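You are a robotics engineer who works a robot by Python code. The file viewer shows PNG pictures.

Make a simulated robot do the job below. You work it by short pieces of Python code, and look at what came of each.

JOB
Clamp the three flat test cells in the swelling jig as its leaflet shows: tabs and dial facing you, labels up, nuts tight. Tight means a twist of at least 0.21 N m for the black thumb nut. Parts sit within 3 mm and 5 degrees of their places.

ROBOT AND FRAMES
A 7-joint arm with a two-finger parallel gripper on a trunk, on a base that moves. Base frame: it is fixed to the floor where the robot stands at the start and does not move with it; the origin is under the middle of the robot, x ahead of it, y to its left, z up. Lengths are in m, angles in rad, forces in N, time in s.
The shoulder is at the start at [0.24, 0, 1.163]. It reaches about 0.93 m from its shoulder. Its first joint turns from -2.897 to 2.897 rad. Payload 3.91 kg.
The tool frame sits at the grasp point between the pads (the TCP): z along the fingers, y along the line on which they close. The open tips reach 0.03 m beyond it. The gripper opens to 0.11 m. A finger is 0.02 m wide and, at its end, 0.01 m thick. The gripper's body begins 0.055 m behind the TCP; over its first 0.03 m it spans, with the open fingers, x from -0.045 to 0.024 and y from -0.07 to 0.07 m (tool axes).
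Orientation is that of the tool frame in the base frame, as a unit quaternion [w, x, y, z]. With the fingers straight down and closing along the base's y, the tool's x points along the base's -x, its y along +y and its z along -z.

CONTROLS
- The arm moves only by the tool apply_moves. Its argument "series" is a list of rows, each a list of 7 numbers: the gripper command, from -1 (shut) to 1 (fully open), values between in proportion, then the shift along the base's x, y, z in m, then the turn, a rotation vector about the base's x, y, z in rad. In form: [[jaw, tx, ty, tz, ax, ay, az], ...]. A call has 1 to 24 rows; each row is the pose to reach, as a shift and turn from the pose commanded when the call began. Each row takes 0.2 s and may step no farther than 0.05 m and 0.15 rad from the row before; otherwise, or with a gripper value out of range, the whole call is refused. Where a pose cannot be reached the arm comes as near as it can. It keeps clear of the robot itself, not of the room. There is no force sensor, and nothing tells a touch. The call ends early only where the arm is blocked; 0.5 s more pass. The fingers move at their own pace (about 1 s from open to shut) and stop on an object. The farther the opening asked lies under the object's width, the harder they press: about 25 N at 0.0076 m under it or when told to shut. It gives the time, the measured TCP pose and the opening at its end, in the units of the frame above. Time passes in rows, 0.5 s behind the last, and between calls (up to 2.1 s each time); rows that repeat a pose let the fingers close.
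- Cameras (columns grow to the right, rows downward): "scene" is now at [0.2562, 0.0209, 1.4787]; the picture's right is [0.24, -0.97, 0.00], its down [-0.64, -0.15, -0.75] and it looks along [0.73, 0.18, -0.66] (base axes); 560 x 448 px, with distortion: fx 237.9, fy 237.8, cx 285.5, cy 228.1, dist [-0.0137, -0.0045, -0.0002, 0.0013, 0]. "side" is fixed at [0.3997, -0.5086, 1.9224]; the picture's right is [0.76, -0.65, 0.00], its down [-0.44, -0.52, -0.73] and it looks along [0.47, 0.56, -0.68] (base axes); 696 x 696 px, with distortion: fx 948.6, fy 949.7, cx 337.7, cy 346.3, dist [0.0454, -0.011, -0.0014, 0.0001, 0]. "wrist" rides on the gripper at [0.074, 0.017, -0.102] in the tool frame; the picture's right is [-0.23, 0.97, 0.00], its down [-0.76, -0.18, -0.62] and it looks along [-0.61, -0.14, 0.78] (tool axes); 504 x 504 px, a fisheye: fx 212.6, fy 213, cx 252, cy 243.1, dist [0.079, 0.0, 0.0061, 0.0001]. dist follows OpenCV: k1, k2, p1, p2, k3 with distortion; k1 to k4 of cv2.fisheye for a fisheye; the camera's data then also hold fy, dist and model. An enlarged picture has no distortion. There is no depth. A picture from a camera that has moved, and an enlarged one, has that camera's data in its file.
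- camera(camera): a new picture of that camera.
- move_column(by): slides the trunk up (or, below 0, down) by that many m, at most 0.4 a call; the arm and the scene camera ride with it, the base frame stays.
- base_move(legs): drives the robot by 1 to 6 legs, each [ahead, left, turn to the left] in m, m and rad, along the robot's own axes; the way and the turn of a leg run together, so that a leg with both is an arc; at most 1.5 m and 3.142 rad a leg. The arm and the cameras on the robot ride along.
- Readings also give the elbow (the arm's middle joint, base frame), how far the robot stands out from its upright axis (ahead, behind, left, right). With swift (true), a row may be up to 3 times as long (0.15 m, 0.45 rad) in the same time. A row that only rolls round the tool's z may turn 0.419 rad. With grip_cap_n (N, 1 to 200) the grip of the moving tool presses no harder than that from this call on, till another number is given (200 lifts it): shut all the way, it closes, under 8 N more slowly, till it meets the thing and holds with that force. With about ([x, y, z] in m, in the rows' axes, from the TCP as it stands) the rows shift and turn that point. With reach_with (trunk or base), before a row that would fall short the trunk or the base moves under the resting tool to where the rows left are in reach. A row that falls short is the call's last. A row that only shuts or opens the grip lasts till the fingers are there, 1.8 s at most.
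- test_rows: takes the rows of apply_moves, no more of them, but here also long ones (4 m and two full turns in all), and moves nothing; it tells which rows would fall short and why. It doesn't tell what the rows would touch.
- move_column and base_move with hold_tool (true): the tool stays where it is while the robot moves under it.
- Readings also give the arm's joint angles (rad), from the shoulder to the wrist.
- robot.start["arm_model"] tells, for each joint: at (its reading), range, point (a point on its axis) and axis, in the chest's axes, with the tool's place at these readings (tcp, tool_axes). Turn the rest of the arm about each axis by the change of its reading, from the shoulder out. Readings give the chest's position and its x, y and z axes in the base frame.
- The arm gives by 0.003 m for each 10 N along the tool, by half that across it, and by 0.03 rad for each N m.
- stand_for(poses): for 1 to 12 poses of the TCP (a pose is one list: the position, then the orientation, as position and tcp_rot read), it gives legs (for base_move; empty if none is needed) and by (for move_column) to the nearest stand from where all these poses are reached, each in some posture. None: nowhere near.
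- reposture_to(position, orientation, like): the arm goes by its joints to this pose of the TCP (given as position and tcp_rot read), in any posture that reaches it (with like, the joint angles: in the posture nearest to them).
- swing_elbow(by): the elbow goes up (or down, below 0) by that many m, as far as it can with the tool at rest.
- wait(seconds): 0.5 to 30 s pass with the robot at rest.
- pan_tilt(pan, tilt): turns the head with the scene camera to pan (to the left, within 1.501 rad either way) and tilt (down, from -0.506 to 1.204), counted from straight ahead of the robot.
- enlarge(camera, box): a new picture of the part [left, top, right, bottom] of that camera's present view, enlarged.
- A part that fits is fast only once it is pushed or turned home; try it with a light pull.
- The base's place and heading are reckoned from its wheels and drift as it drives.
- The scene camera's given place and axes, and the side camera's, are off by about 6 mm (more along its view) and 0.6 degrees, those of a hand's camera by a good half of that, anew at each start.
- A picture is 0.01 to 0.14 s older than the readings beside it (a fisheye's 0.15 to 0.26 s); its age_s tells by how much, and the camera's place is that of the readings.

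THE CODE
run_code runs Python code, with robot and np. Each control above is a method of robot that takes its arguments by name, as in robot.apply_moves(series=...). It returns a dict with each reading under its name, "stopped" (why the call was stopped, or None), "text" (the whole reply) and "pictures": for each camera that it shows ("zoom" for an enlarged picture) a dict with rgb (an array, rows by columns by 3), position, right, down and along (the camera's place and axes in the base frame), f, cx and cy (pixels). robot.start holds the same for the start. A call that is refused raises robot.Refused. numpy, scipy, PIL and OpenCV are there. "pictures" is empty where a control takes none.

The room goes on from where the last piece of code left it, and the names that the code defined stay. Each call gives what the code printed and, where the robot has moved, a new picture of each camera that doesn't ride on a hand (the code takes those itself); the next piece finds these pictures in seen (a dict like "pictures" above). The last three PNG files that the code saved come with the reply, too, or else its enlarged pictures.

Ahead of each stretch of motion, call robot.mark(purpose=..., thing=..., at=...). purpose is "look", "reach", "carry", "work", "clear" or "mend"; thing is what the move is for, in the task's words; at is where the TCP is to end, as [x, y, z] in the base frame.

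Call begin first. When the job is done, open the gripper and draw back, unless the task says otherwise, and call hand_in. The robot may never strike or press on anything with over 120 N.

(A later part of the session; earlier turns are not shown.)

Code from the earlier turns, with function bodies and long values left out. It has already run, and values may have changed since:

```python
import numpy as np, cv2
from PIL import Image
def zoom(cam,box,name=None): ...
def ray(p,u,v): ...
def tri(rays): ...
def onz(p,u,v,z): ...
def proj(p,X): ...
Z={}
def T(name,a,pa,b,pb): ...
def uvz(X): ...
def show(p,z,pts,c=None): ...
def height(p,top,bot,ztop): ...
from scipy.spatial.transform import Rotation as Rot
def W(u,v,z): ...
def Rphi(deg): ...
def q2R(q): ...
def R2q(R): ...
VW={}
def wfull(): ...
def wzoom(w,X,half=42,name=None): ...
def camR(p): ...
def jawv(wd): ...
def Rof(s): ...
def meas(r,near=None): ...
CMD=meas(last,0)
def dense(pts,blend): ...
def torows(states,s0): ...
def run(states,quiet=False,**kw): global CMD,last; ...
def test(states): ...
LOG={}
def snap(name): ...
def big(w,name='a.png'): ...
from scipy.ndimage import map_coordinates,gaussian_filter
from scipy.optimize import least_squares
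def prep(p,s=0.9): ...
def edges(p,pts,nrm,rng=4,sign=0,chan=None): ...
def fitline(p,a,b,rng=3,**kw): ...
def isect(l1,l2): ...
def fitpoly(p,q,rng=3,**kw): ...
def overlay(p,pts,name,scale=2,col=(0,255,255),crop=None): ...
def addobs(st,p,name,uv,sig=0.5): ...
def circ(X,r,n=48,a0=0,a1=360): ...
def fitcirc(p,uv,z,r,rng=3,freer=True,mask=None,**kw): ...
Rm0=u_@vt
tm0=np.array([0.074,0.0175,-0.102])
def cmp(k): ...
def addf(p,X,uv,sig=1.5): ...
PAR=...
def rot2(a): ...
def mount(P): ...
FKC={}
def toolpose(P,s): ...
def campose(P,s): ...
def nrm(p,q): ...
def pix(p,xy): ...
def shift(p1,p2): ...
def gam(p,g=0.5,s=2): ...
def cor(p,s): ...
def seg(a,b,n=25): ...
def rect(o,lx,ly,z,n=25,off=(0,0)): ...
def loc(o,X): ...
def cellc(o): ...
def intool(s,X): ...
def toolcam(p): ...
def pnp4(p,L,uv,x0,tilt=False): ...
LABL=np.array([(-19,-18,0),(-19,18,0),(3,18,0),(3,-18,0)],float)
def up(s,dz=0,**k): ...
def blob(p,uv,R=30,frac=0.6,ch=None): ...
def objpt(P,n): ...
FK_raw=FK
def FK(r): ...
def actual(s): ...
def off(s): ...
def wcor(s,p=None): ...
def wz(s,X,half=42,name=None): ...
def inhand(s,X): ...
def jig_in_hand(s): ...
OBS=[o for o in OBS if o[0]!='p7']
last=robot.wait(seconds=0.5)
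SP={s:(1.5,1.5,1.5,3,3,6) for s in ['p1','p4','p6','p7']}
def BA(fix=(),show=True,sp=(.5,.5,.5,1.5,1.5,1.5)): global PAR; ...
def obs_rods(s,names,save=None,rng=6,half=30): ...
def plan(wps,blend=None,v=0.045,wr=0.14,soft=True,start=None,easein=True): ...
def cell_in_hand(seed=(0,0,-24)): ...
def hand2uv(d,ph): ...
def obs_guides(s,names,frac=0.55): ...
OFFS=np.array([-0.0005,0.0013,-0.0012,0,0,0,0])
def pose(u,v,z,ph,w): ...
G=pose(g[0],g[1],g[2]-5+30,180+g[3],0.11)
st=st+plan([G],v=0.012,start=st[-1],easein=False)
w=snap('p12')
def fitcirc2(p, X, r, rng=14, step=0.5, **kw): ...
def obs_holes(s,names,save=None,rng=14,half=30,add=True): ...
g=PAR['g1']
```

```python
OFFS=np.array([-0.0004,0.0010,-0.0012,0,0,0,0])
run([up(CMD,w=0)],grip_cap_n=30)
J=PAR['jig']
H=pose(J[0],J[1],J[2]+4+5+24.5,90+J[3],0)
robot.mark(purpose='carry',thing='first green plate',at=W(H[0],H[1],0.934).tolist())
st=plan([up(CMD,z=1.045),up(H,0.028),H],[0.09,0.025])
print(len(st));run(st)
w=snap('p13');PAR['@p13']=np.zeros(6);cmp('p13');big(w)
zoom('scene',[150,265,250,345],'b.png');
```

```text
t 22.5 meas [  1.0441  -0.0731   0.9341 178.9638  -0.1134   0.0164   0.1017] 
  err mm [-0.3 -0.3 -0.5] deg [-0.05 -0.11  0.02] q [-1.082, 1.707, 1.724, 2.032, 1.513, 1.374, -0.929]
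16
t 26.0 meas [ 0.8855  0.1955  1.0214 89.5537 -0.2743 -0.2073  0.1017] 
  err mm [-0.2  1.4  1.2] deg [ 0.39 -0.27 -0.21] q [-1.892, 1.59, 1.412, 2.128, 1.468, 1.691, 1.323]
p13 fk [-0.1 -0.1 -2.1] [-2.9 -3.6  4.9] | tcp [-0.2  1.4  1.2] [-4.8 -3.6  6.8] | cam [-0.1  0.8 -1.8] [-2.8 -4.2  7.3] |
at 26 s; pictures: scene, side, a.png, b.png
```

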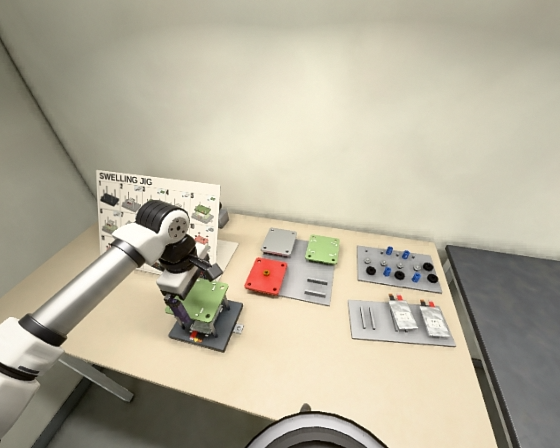

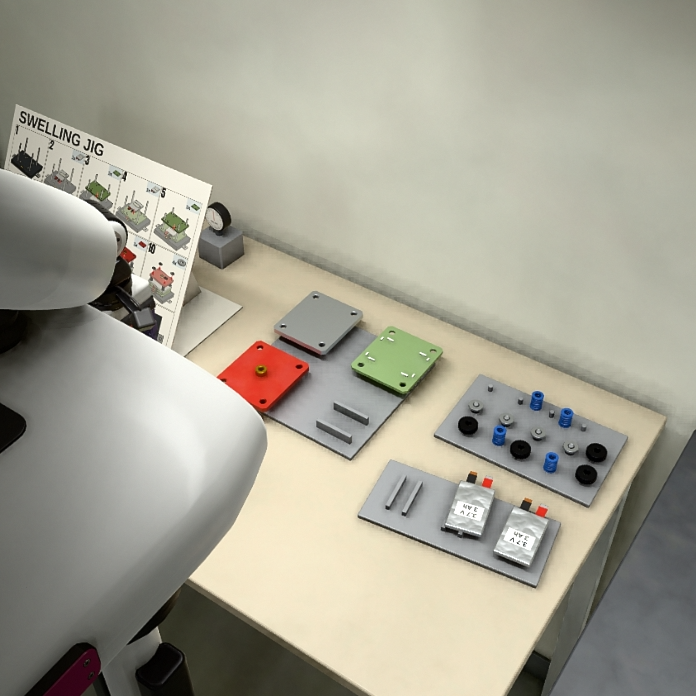

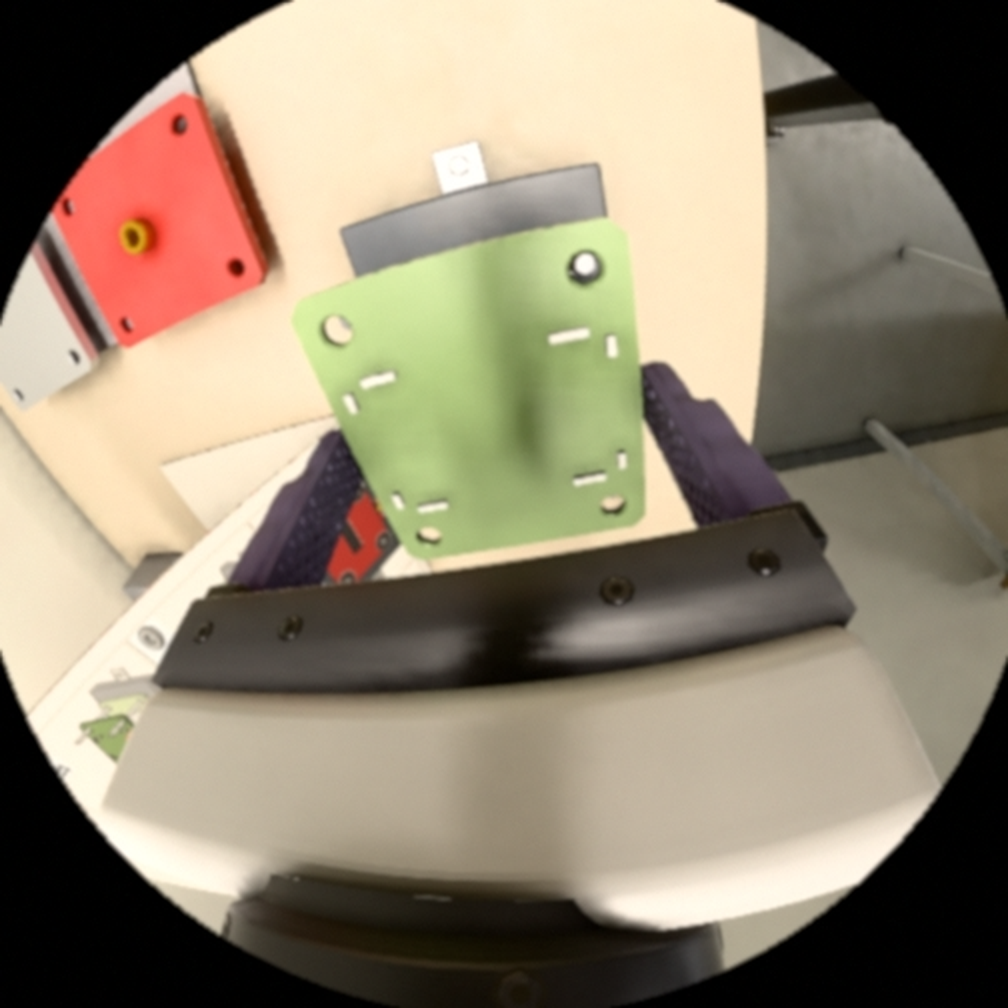

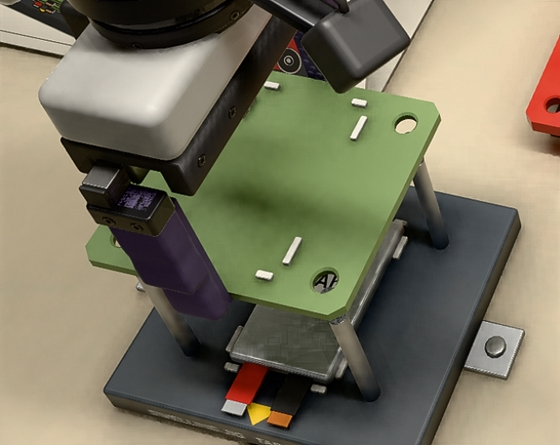

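```python
HOL=np.array([(-45,38,0),(-45,-38,0),(45,-38,0),(45,38,0)],float)
def plate_in_hand(seed,save=None):
    wt=toolcam(wfull());O=[];ims=[]
    for l in HOL:
        X=(l+seed)/1e3;p=wzoom(wt,X,30);q=toolcam(p);c,rr,e,pts=fitcirc2(q,X,0.0057,20);O.append((q,c));ims.append(overlay(p,pts,None,1)[102:402,102:402])
        if abs(rr-0.0057)>0.0002 or e>0.5: print('poor fit',l,rr,e)
    def pts(x): return (HOL@(Rot.from_rotvec(np.radians([x[4],x[5],0]))*Rot.from_euler('z',x[3],degrees=True)).as_matrix().T+x[:3])/1e3
    s=least_squares(lambda x:np.concatenate([proj(q,X)[0]-c for (q,c),X in zip(O,pts(x))]),np.r_[seed,0,0,0])
    if save: Image.fromarray(np.hstack(ims)).save(save)
    print('plate in hand',np.round(s.x,2),'res',np.abs(s.fun).max().round(2));return s.x
ph=plate_in_hand(np.array([0.3,0,-24.5]),'a.png')
obs_holes('p13',['redFR','redFL','redBR','redBL','gyFL'],'b.png');BA(show=False)
obs_rods('p13',['rodFR'],'c.png',10);BA(show=['@p13','jig'])
def rods_in_hand(s): return np.array([inhand(s,objpt(PAR,'rod'+k)) for k in ['FR','BR','BL','FL']])
def holes_in_hand(x): return HOL@(Rot.from_rotvec(np.radians([x[4],x[5],0]))*Rot.from_euler('z',x[3],degrees=True)).as_matrix().T+x[:3]
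print(rods_in_hand('p13')-holes_in_hand(ph),off('p13'))
```

```text
plate in hand [  0.31   0.13 -24.31  -0.01  -0.06   0.  ] res 0.47
redFR [-0.2 -4.6] 5.49 0.09 False
redFL [ 1.  -5.8] 5.73 0.04 True
redBR [ 0.7 -2.5] 5.82 0.0 True
redBL [ 0.4 -3.9] 5.74 0.12 True
gyFL [ 0.6 -2.9] 5.64 0.09 True
rodFR [ 3.4 -5.2] 2.99 0.13 True
jig [884.88 195.07 984.97  -0.8 ] +- [0.3 0.2 0.7 0.1]
@p13 [ 0.07  0.65  0.15 -0.35 -0.31 -0.4 ] +- [0.3 0.3 0.3 1.3 1.2 0.9]
cost 75.2 rms 0.51 bad []
[[ 0.3646  1.1004 -8.9808]
 [ 0.0864  1.1015 -9.3595]
 [ 0.0853  0.7709 -9.0667]
 [ 0.3635  0.7698 -8.688 ]] [ 0.0001  0.0005 -0.0019  0.2601 -0.1873 -0.2209  0.    ]
at 26 s; pictures: a.png, b.png, c.png
```

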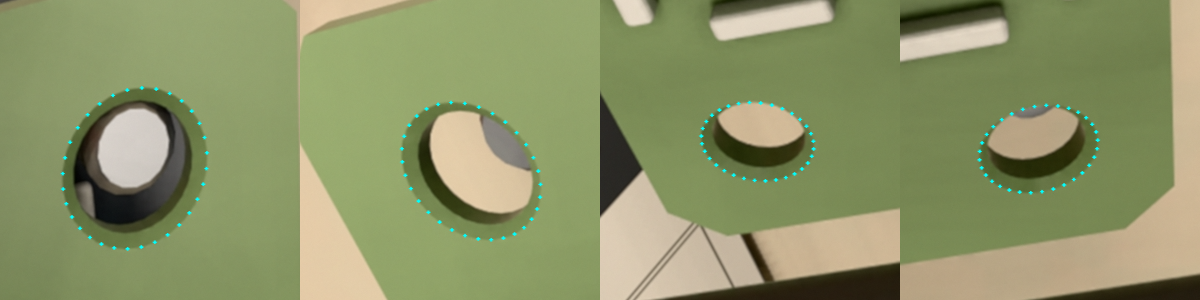

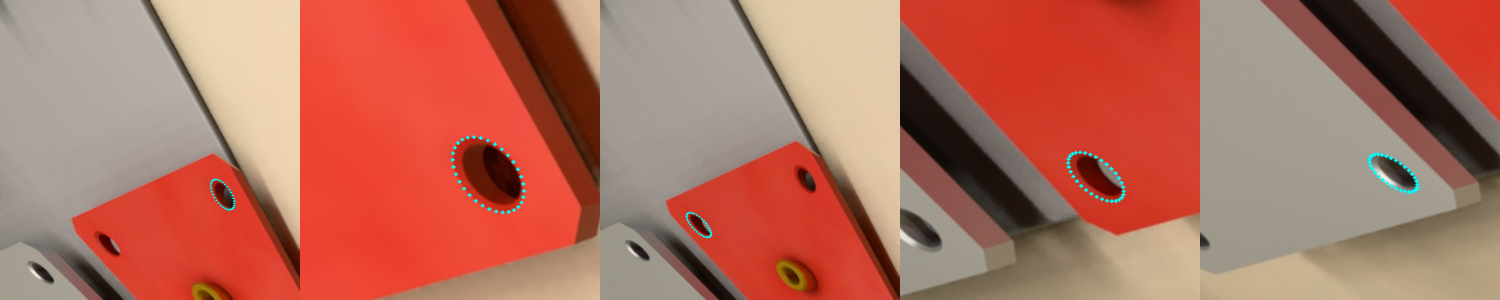

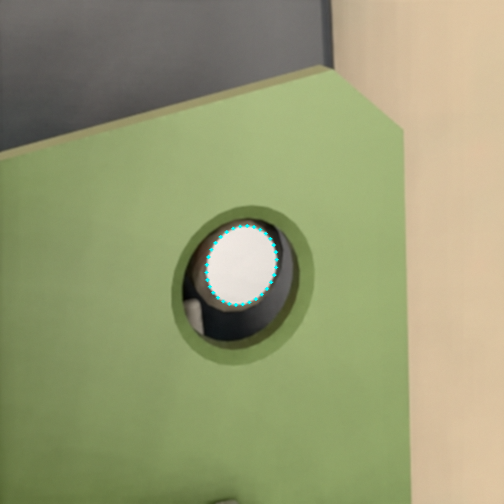

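```python
d=(rods_in_hand('p13')-holes_in_hand(ph));dd=hand2uv(d.mean(0),CMD[3]);print(dd)
t=CMD.copy();t[:2]+=dd[:2]/1e3;t[3]+=-0.2
ZP=CMD[2]+dd[2]/1e3  # commanded z at which the plate's top is level with the rod tips
run([up(t,-0.002),up(t,-0.005),up(t,-0.009),up(t,-0.014),up(t,-0.0165)])
w=snap('p14');PAR['@p14']=np.zeros(6);cmp('p14')
Image.fromarray(np.hstack([zoom('wrist',[140,100,330,290])['rgb']])).save('a.png')
zoom('scene',[160,275,240,339],'b.png');
```

```text
[-0.9322  0.2386 -9.0237]
t 27.3 meas [ 0.8843  0.1937  1.0043 88.9807 -0.2753 -0.2059  0.1017] 
  err mm [-0.5 -0.6  0.6] deg [ 0.02 -0.28 -0.21] q [-1.899, 1.571, 1.447, 2.135, 1.503, 1.672, 1.335]
p14 fk [-0.4  1.  -2. ] [-1.9 -3.   0.9] | tcp [-0.5 -0.6  0.6] [-4.8 -3.6  0.3] | cam [-0.8  1.7 -1.2] [-2.9 -2.8  3.2] |
at 27 s; pictures: scene, side, a.png, b.png
```

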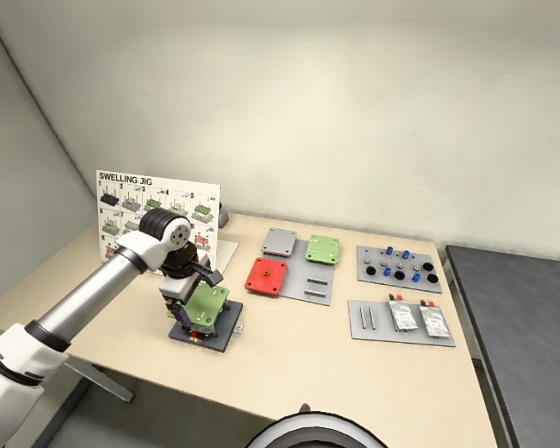

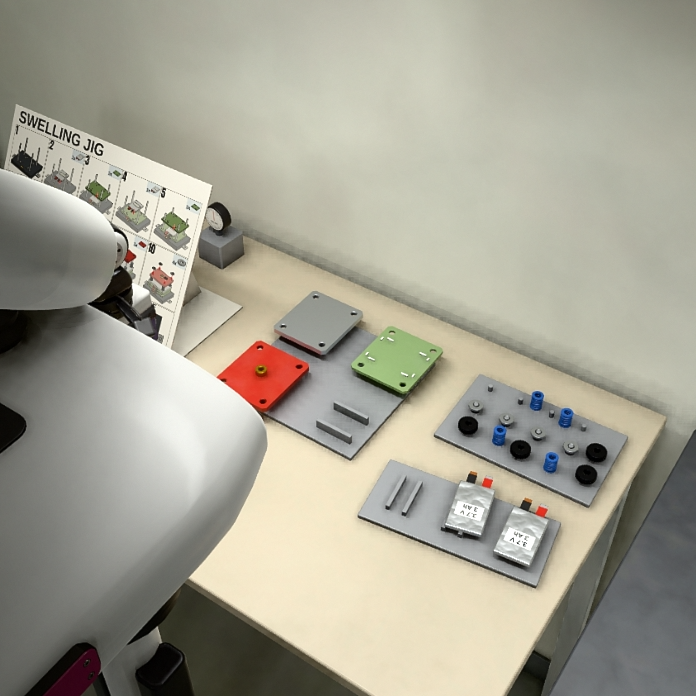

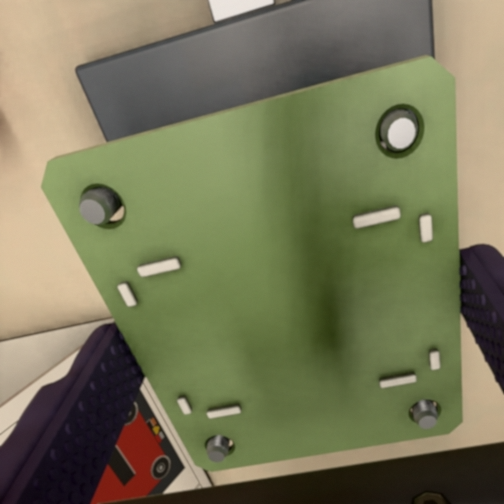

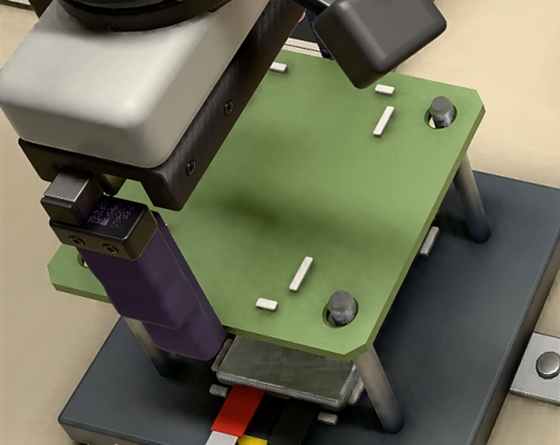

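```python
obs_rods('p14',['rodFR','rodBR','rodBL','rodFL'],None,10);BA(show=['@p14','jig'])
d=(rods_in_hand('p14')-holes_in_hand(ph));print(d,off('p14'))
dd=hand2uv(d.mean(0),CMD[3]);t=CMD.copy();t[:2]+=dd[:2]/1e3*0.5;t[2]+=(dd[2]-76.4)/1e3
st=plan([up(t,0.006)],v=0.018,soft=False);st+=[up(t,0.0015),t]
run(st)
w=snap('p15');PAR['@p15']=np.zeros(6);cmp('p15')
obs_rods('p15',['rodFR','rodBR'],'c.png',14);BA(show=['@p15','jig'])
zoom('wrist',[130,90,340,300],'a.png')
zoom('scene',[165,295,235,351],'b.png');
print(rods_in_hand('p15')-holes_in_hand(ph),off('p15'))
```

```text
rodFR [-1.7 -7.1] 2.93 0.19 True
rodBR [ 10.2 -10.4] 2.92 0.1 True
rodBL [  3.4 -15.2] 2.91 0.14 True
rodFL [-4.4  0.9] 3.17 0.11 False
jig [884.82 195.09 984.62  -0.8 ] +- [0.2 0.2 0.7 0.1]
@p14 [ 0.07  0.14  1.57 -0.21 -0.51  0.57] +- [0.3 0.2 0.2 1.3 1.5 0.9]
cost 81.7 rms 0.51 bad []
[[-0.6822 -0.6069  5.6522]
 [-0.4593 -0.6062  5.3095]
 [-0.4599 -0.3429  5.5071]
 [-0.6828 -0.3436  5.8498]] [-0.0003  0.0011 -0.0004  0.0818 -0.1263 -0.1946  0.    ]
t 29.1 meas [ 0.8844  0.1944  0.9333 88.9807 -0.0686  0.0918  0.1017] 
  err mm [-0.6  0.4  0.4] deg [ 0.02 -0.07  0.09] q [-1.902, 1.494, 1.59, 2.14, 1.644, 1.597, 1.337]
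p15 fk [0.2 0.2 2.7] [-1.5  1.3  0.6] | tcp [-0.6  0.4  0.4] [-1.2  1.6  0.3] | cam [1.  0.9 0.7] [-2.6  0.2  2.4] |
rodFR [-0.1 -7. ] 2.88 0.11 True
rodBR [-2.6 -4.6] 2.92 0.04 True
jig [884.81 195.07 984.59  -0.8 ] +- [0.2 0.2 0.6 0.1]
@p15 [-0.06  0.2   0.05 -0.09 -0.11  0.17] +- [0.2 0.2 0.2 1.5 1.4 1. ]
cost 81.8 rms 0.51 bad []
[[ 0.1332  0.1218 73.1235]
 [ 0.4045  0.1222 73.1289]
 [ 0.4038  0.4436 73.2756]
 [ 0.1326  0.4432 73.2702]] [ 0.0002  0.0004  0.0028  0.0452 -0.0903  0.0673  0.    ]
at 29 s; pictures: scene, side, c.png, a.png, b.png
```

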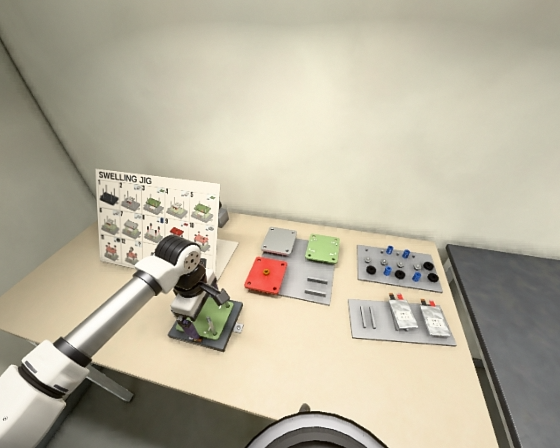

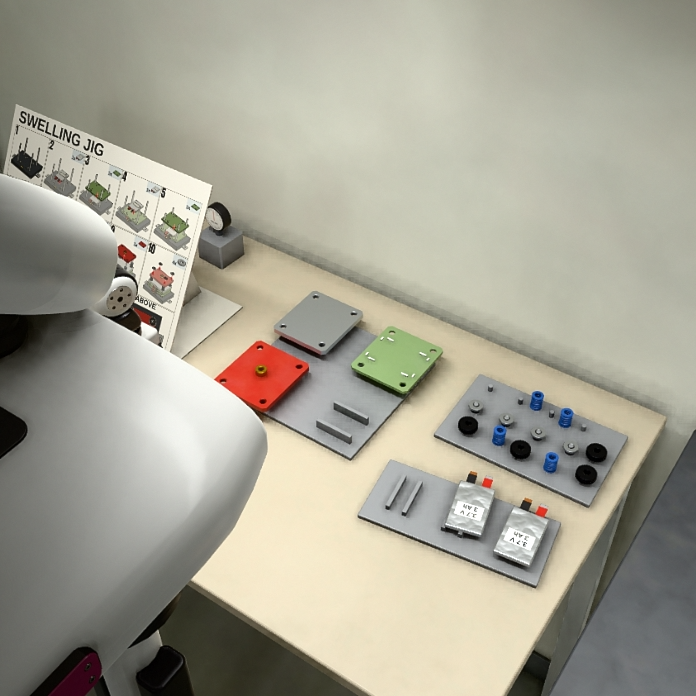

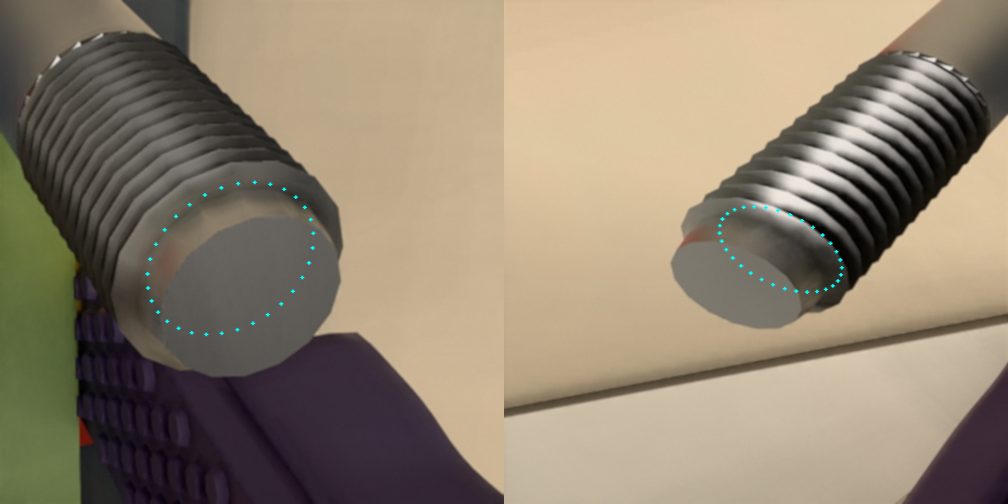

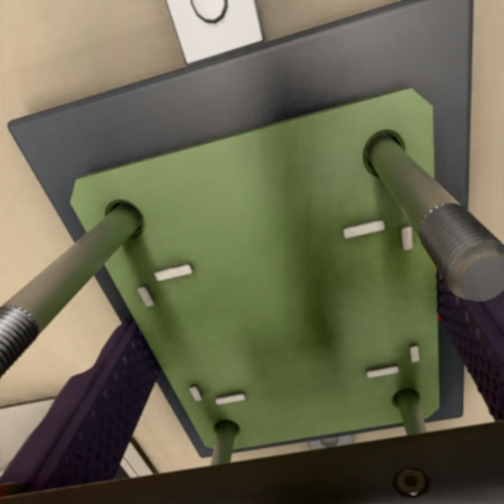

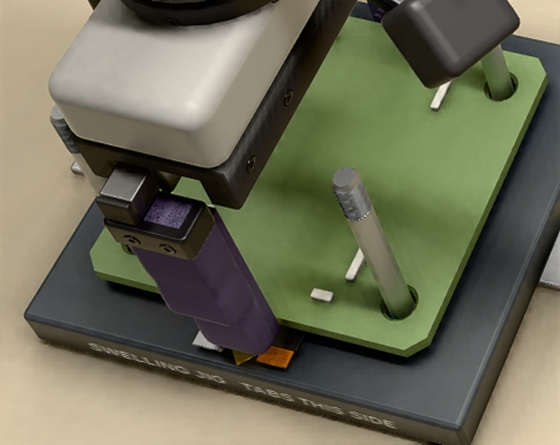

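```python
print(last['text'])
for k in LOG: print(k,LOG[k]['r']['chest position'],LOG[k]['r']['trunk travel left (down, up)'])
OBS=[o for o in OBS if o[0]!='p15'];PAR['@p15']=np.zeros(6)
```

```text
time: 29.1
position: [0.801, 0.4223, 0.9333]
tcp_rot: [0.001, 0.79, -0.613, 0.0]
gripper_width: 0.1017
joint angles: [-1.902, 1.494, 1.59, 2.14, 1.644, 1.597, 1.337]
elbow: [0.4459, 0.3832, 1.1322]
joints allow a turn about the tool's z of: [1.571, -4.363]
trunk travel left (down, up): [-0.678, 0.005]
robot x, y, heading: [0.3818, 0.0005, 0.259]
stands out: [0.58, 0.34, 0.411, 0.34]
chest position: [0.5153, 0.0365, 1.1607]
chest axes: [[0.9676, 0.2526, 0.0001], [-0.2526, 0.9676, 0.0001], [-0.0001, -0.0001, 1.0]]
head pan, tilt: [0.237, 0.717]
p0 [0.5152, 0.0382, 1.1621] [-0.678, 0.005]
p1 [0.5152, 0.0383, 1.1626] [-0.678, 0.005]
p2 [0.5153, 0.0381, 1.1626] [-0.678, 0.005]
p3 [0.5152, 0.0381, 1.1626] [-0.678, 0.005]
p4 [0.5154, 0.0362, 1.1628] [-0.678, 0.005]
p5 [0.5152, 0.0362, 1.1626] [-0.678, 0.005]
p6 [0.5151, 0.037, 1.1621] [-0.678, 0.005]
p7 [0.5152, 0.037, 1.1626] [-0.678, 0.005]
p8 [0.5152, 0.0371, 1.1626] [-0.678, 0.005]
p9 [0.5152, 0.037, 1.1626] [-0.678, 0.005]
p10 [0.5151, 0.0371, 1.1625] [-0.678, 0.005]
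p11 [0.5152, 0.0371, 1.1625] [-0.678, 0.005]
p12 [0.5167, 0.0372, 1.1639] [-0.678, 0.005]
p13 [0.5167, 0.0372, 1.1639] [-0.678, 0.005]
p14 [0.5168, 0.0373, 1.1639] [-0.678, 0.005]
p15 [0.5153, 0.0365, 1.1607] [-0.678, 0.005]
at 29 s; pictures: none, as the robot has not moved
```

```python
def prior(s):
    L=LOG[s];p,R=FK(L['r']);pr,_=FK_raw(L['r']);w=VW[s]['full'];Rc=camR(w)@Rm0.T;pc=w['position']-Rc@tm0
    z=(pr[2]+L['r']['position'][2]+pc[2])/3
    return np.array([p[0],p[1],z]),R
def toolpose(P,s):
    if s not in FKC: FKC[s]=prior(s);SP.setdefault(s,(.6,.6,.9,1.5,1.5,1.5))
    p,R=FKC[s];d=P.get('@'+s,np.zeros(6));return p+d[:3]/1e3,Rot.from_rotvec(d[3:]/1e3).as_matrix()@R
del FKC['p15'];SP['p14']=(1.5,1.5,2.5,3,3,3)
def edgescore(p,pts):
    tg=np.roll(pts,-1,0)-np.roll(pts,1,0);tg/=np.linalg.norm(tg,axis=1)[:,None];n=np.stack([tg[:,1],-tg[:,0]],1)
    e,g=edges(p,pts,n,1.5);return np.percentile(g,35)
def obs_rods(s,names,save=None,rng=45,half=30):
    ims=[]
    for n in names:
        X=objpt(PAR,n);p=wz(s,X,half);q=cor(p,s);uv=proj(q,X)[0]
        c,rr,e,pts=fitcirc2(q,X,0.00295,rng,cap=25);c,rr,e,pts=fitcirc(q,c,X[2],0.00295,3)
        es=edgescore(p,pts);ok=abs(rr-0.00295)<0.0002 and e<0.5 and es>2.5
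        print(n,np.round(c-uv,1),round(rr*1e3,2),round(e,2),round(es,1),ok)
        if ok: addobs(s,p,n,c,1.0)
        ims.append(overlay(p,pts,None,1))
    if save: Image.fromarray(np.hstack(ims)).save(save)
obs_rods('p15',['rodFR','rodBR'],'c.png',60);BA(show=['@p15','jig'])
print(rods_in_hand('p15')-holes_in_hand(ph),off('p15'))
PG=np.array([(sx*a,sy*b,2.3) for a,b in [(21.5,42.2),(27.25,30.1)] for sx in(-1,1) for sy in(-1,1)])
wt=toolcam(wfull());O=[]
for l in PG:
    X=(l+ph[:3])/1e3;p=wzoom(wt,X,30);q=toolcam(p);uv=proj(q,X)[0]
    try: c=blob(p,uv,70,0.55,2);print(l,np.round(c-uv,1))
    except Exception as e: print(e)
```

```text
rodFR [-0.7  8.7] 3.03 0.31 3.8 True
rodBR [-21.6   7.8] 3.02 0.16 8.8 True
jig [884.92 195.03 985.01  -0.81] +- [0.2 0.2 0.7 0.1]
@p15 [-0.31  0.22 -0.64  0.13 -0.55  0.95] +- [0.3 0.3 0.2 1.5 1.4 1. ]
cost 76.5 rms 0.51 bad []
[[ 0.0411 -0.1961 76.2975]
 [ 0.2353 -0.1959 76.2662]
 [ 0.2349  0.0341 76.4045]
 [ 0.0407  0.0339 76.4358]] [-0.0001  0.0005  0.0001  0.09   -0.0853  0.0396  0.    ]
[-21.5 -42.2   2.3] [0.9 1.9]
[-21.5  42.2   2.3] [-1.4 -0.2]
[ 21.5 -42.2   2.3] [0.5 1.1]
[21.5 42.2  2.3] [-1.1 -1. ]
[-27.25 -30.1    2.3 ] [3.7 1.6]
[-27.25  30.1    2.3 ] [-0.8  1.4]
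[ 27.25 -30.1    2.3 ] [1.8 0.8]
[27.25 30.1   2.3 ] [-2.   0.9]
at 29 s; pictures: c.png
```

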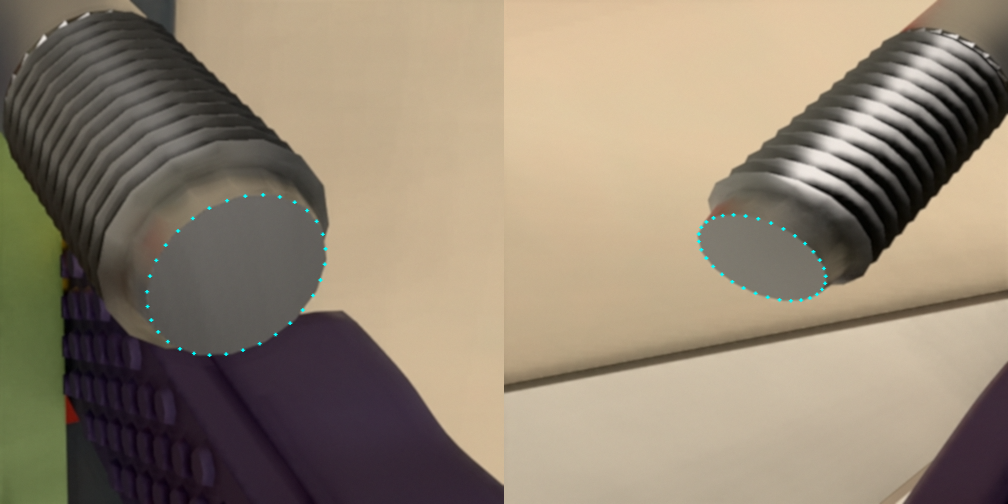

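```python
OFFS=np.array([-0.0003,0.0008,-0.0008,0,0,0,0])
robot.mark(purpose='clear',thing='first green plate',at=W(CMD[0],CMD[1],1.03).tolist())
run([up(CMD,w=0.11)],quiet=True)
c=cellc(PAR['c2']);G=pose(c[0],c[1],c[2]-6.3+30,c[3],0.064);print(G)
robot.mark(purpose='reach',thing='second test cell',at=W(*G[:3]).tolist())
st=plan([up(CMD,z=1.05),up(G,z=1.01),up(G,0.02)],[0.04,0.07],soft=False)
st=st+plan([G],v=0.012,start=st[-1],easein=False)
print(len(st));run(st)
def station(s):
    w=snap(s);PAR['@'+s]=np.zeros(6);return w
w=station('p16');cmp('p16')
zoom('wrist',[165,115,325,275],'a.png')
ch=cell_in_hand((0,0,-23.7))
```

```text
[ 1.007  -0.3028  0.9274 12.6445  0.      0.      0.064 ]
19
t 34.5 meas [ 1.007  -0.3032  0.9261 12.478   0.0058  0.229   0.0644] 
  err mm [ 0.1 -0.4 -1.3] deg [-0.17  0.01  0.23] q [-0.545, 1.592, 1.658, 1.995, 1.585, 1.484, 1.459]
p16 fk [ 0.9  0.5 -0.7] [ 1.   2.4 -1.2] | tcp [ 0.1 -0.4 -1.3] [ 0.1  4.  -2.9] | cam [ 1.2  1.3 -2.2] [ 0.2  5.1 -2.1] |
cell in hand [ -1.1853   0.2042 -21.8086  -0.3732] 1.77
at 35 s; pictures: scene, side, a.png
```

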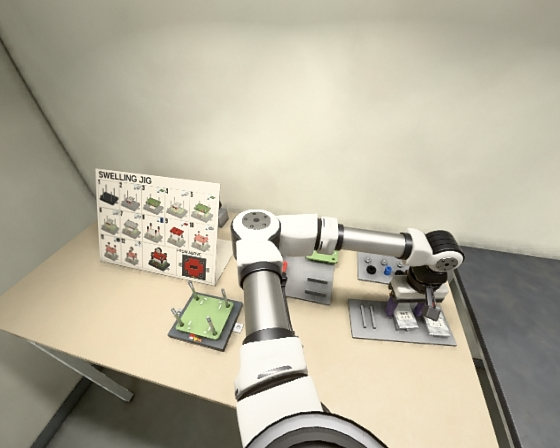

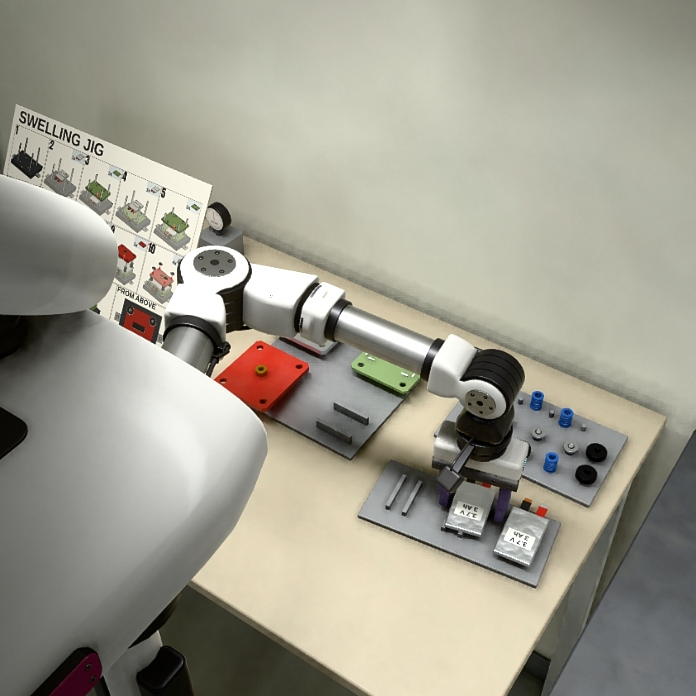

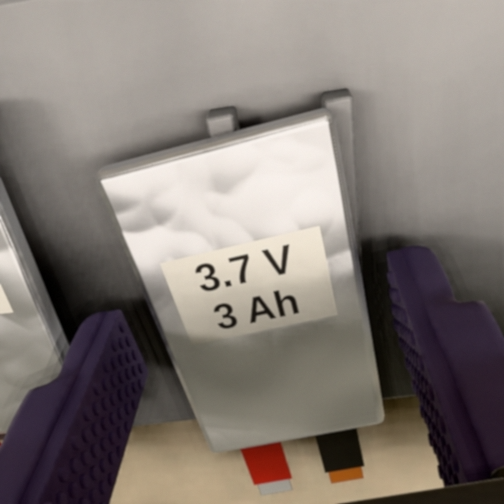

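```python
gx,gy_=np.meshgrid(np.arange(-18,2.01,0.2),np.arange(-16,16.01,0.2));GR=np.stack([gx.ravel(),gy_.ravel(),0*gx.ravel()],1)
def samp(q,x,s):
    X=(GR@Rot.from_euler('z',x[3],degrees=True).as_matrix().T+x[:3])/1e3;uv=proj(q,X)
    key='_gg%g'%s
    if key not in q: q[key]=gaussian_filter(q['rgb'].mean(2).astype(float),s)
    a=map_coordinates(q[key],[uv[:,1],uv[:,0]],order=1,mode='nearest').reshape(gx.shape)
    a=np.log(a+20);a=a-gaussian_filter(a,14);return (a/a.std()).ravel()
pr=VW['p5']['c1z'];qa=VW['p5']['c1']
fr=fitpoly(pr,pix(pr,nrm(qa,[(123,208),(299,169),(316,266),(157,297)])),3)
def cell_in_hand(seed=(0,0,-24)):
    qr=toolcam(pr);xr,_=pnp4(qr,LABL,fr,[0,0,-24,0])
    q=toolcam(wzoom(toolcam(wfull()),(np.array(seed[:3])+[-8,0,0])/1e3,42));x=np.r_[seed[:3],0]
    for s in [10,4,1.2]:
        T0=samp(qr,xr,s);o=least_squares(lambda y:samp(q,y,s)-T0,x,x_scale=[1,1,2,2],diff_step=None);x=o.x
    print('cell in hand',np.round(x,2),'ncc',round(1-o.cost/len(T0),3));return x
ch=cell_in_hand((-2,0,-23))
```

```text
cell in hand [ -3.42   1.3  -22.42   0.63] ncc 0.998
at 35 s; pictures: 221_zoom.png
```

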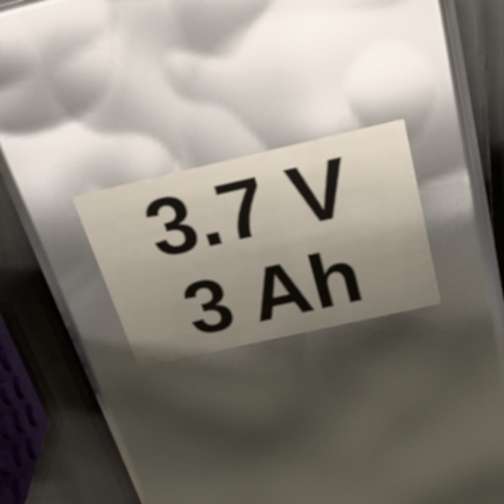

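```python
p=zoom('side',[438,460,554,576]);tp,tR=toolpose(PAR,'p16')
pts=[tp+tR@np.array(x)/1e3 for x in list(seg([10,33,30],[-10,33,30],8))+list(seg([10,33,30],[10,33,0],8))+list(seg([10,-33,30],[-10,-33,30],8))+list(seg([10,-33,30],[10,-33,0],8))]
pts+=[objpt(PAR,c+'L%d'%i) for c in['c2','c3'] for i in range(4)]
overlay(p,proj(cor(p,'side'),np.array(pts)),'b.png',1.5,col=(255,0,0))
big(w)
```

```text
at 35 s; pictures: b.png, a.png
```

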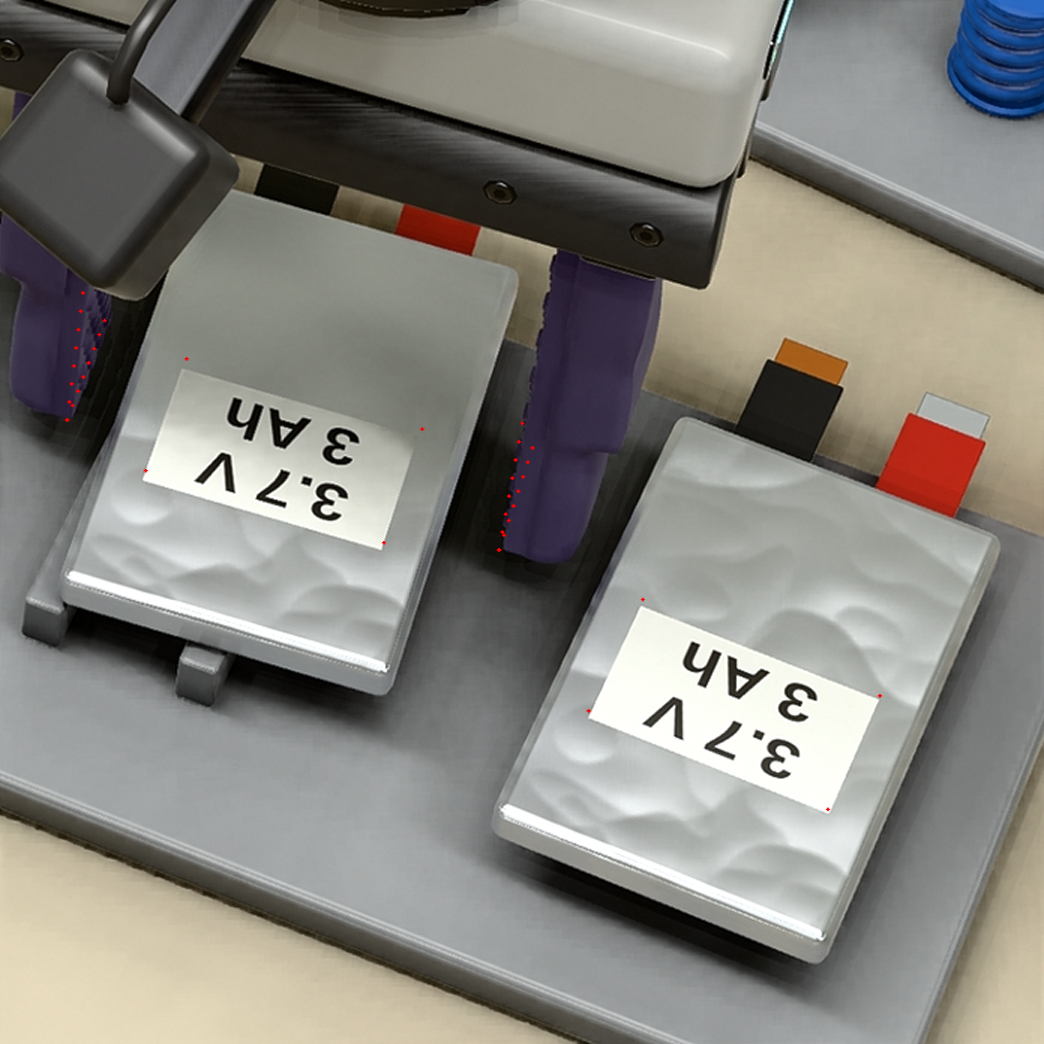

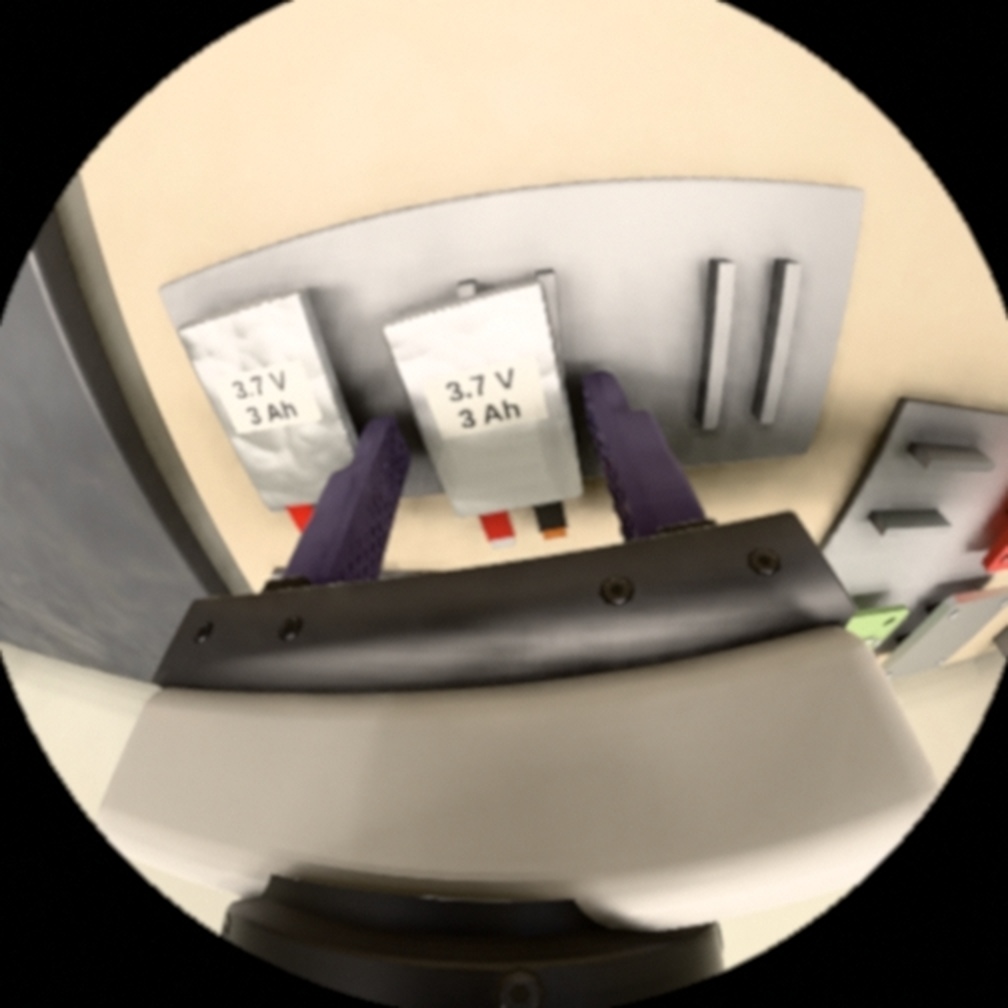

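```python
def cell_in_hand(seed=(0,0,-24),yaw=0):
    qr=toolcam(pr);xr,_=pnp4(qr,LABL,fr,[0,0,-24,0])
    q=toolcam(wzoom(toolcam(wfull()),(np.array(seed[:3])+[-8,0,0])/1e3,42));x=np.r_[seed[:3],yaw]
    for s in [10,4,1.2]:
        T0=samp(qr,xr,s);o=least_squares(lambda y:samp(q,y,s)-T0,x,x_scale=[1,1,2,2]);x=o.x
    print('cell in hand',np.round(x,2),'ncc',round(1-o.cost/len(T0),3));return x
c=cellc(PAR['c3']);s3=inhand('p16',W(*c[:3])/1e3);print(s3)
c3h=cell_in_hand(s3+[-1,0,0],c[3]-CMD[3])
a=actual('p16');C3=np.r_[a[:3]*1e3+hand2uv(c3h[:3],a[3]),a[3]+c3h[3]];print(C3,c)
t=CMD.copy();t[:2]+=hand2uv(ch[:3]-[-0.8,0,0],CMD[3])[:2]/1e3;t[2]+=0.0017;t[3]+=ch[3];t[6]=0.06
run([t,up(t,w=0)],grip_cap_n=15)
ch=cell_in_hand((-1,0,-24))
```

```text
[-21.8343 -72.8105 -22.8119]
cell in hand [-23.16 -72.36 -22.73  -6.22] ncc 0.991
[1001.0256 -378.0082  903.2849    6.3594] [1002.3595 -378.1344  903.1423    5.7467    0.1137    0.0509]
t 35.8 meas [ 1.0054 -0.3033  0.9283 13.4225  0.004   0.229   0.0495] 
  err mm [ 1.2 -1.1 -0.8] deg [0.14 0.   0.23] q [-0.55, 1.595, 1.655, 2.007, 1.581, 1.485, 1.438]
cell in hand [ -0.61   0.04 -24.29  -0.13] ncc 0.994
at 36 s; pictures: scene, side, 224_zoom.png, 227_zoom.png
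```

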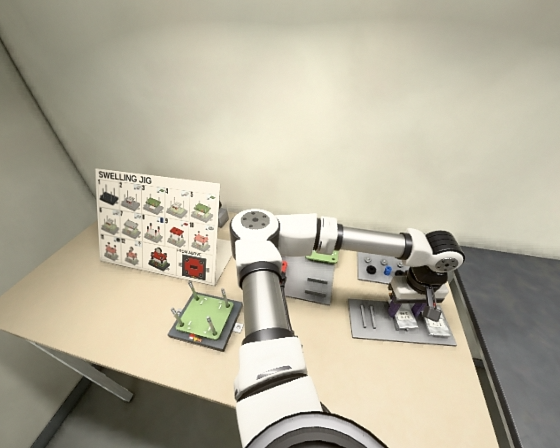

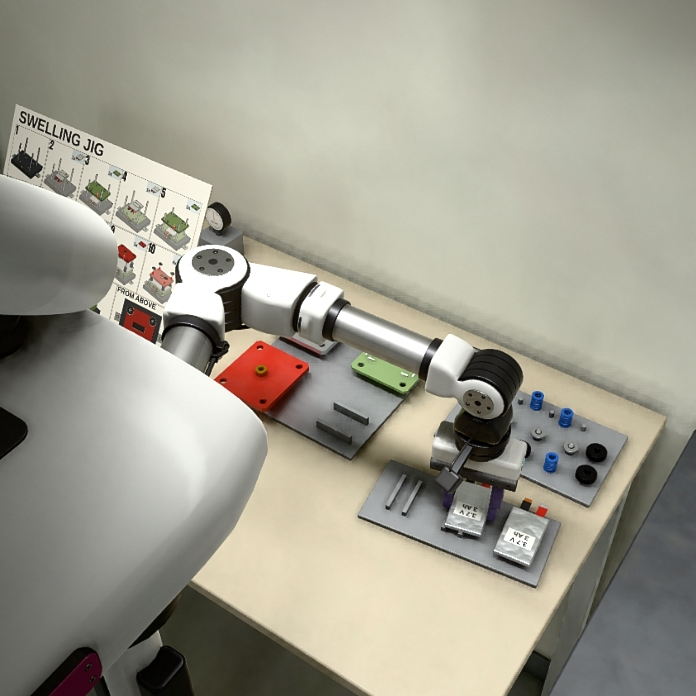

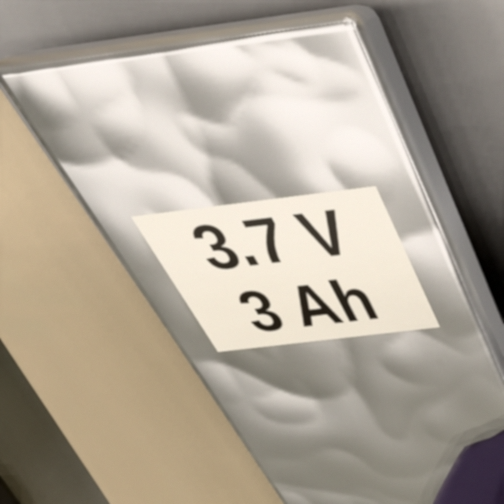

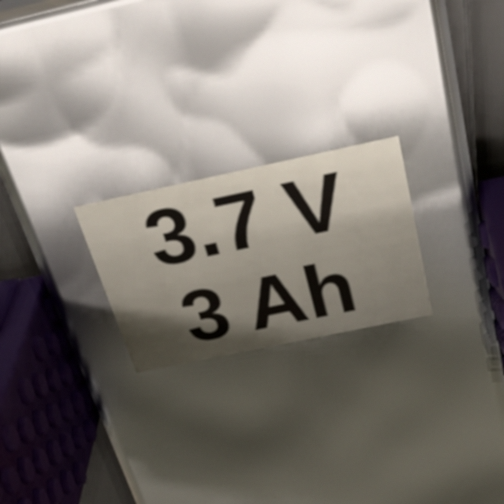

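```python
for s in ['p8','p9','p10','p11','p13','p15']: print(s,np.round(off(s)[:3]*1e3,2),off(s)[3:6])
J=PAR['jig'];d=off('p8')
def cell_target(ch,ztop,gap):
    ph_=180+J[3]-ch[3];xy=J[:2]-rot2(ph_)@ch[:2]
    t=np.array([xy[0]/1e3,xy[1]/1e3,(ztop+7.4-ch[2]+gap)/1e3,ph_,0,0,0]);t[:4]-=d[:4];return t
T2=cell_target(ch,J[2]-76.4,4.5);print(T2)
robot.mark(purpose='carry',thing='second test cell',at=W(T2[0],T2[1],T2[2]-0.0045).tolist())
st=plan([up(CMD,0.045,ph=CMD[3]+8),[0.91,0.06,1.045,140,0,0,0],up(T2,z=1.035)],[0.03,0.1],wr=0.148,soft=False);print(len(st))
run(st,quiet=True)
run(plan([T2],v=0.03))
w=station('p17');cmp('p17')
zoom('wrist',[165,115,325,275],'a.png')
obs_rods('p17',['rodBL','rodBR'],'b.png',50);BA(show=['@p17','jig'])
ch=cell_in_hand(ch[:3]);print(jig_in_hand('p17'),off('p17'))
```

```text
p8 [-0.38  1.17 -1.79] [-0.2074  0.1772  0.1074]
p9 [-1.04  1.8  -1.82] [-0.0769  0.2373  0.123 ]
p10 [-0.27  0.74  0.46] [0.0454 0.2052 0.2064]
p11 [-0.03  0.57  0.15] [0.0201 0.1462 0.0975]
p13 [ 0.16  0.53 -1.93] [ 0.2552 -0.1892 -0.2197]
p15 [-0.06  0.47  0.06] [ 0.09   -0.0853  0.0396]
[  0.8847   0.1939   0.9466 179.5282   0.       0.       0.    ]
21
t 41.8 meas [  0.8842   0.1934   0.9466 179.3048   0.1295   0.0974   0.0491] 
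  err mm [-0.5 -0.5  0. ] deg [-0.22  0.13  0.1 ] q [-1.895, 1.662, 1.651, 2.145, 1.541, 1.456, -0.246]
p17 fk [0.3 0.2 0.1] [ 4.   0.8 -4. ] | tcp [-0.5 -0.5  0. ] [ 2.3  1.7 -3.9] | cam [ 0.8  2.3 -1.1] [ 3.1  1.  -2.7] |
rodBL [-15.1   3.6] 3.0 0.09 9.7 True
rodBR [-1.1  2. ] 3.0 0.16 6.0 True
jig [884.93 195.07 985.01  -0.82] +- [0.2 0.2 0.7 0.1]
@p17 [-0.21 -0.36 -0.67  0.13  0.03  0.25] +- [0.2 0.2 0.2 1.4 1.5 1. ]
cost 77.1 rms 0.5 bad []
cell in hand [ -0.63   0.04 -24.29  -0.13] ncc 0.985
[  -0.2451   -1.0808  -48.8781 -180.1265] [ 0.     -0.0001 -0.0015 -0.2175  0.236   0.0476  0.    ]
at 42 s; pictures: scene, side, a.png, b.png
```

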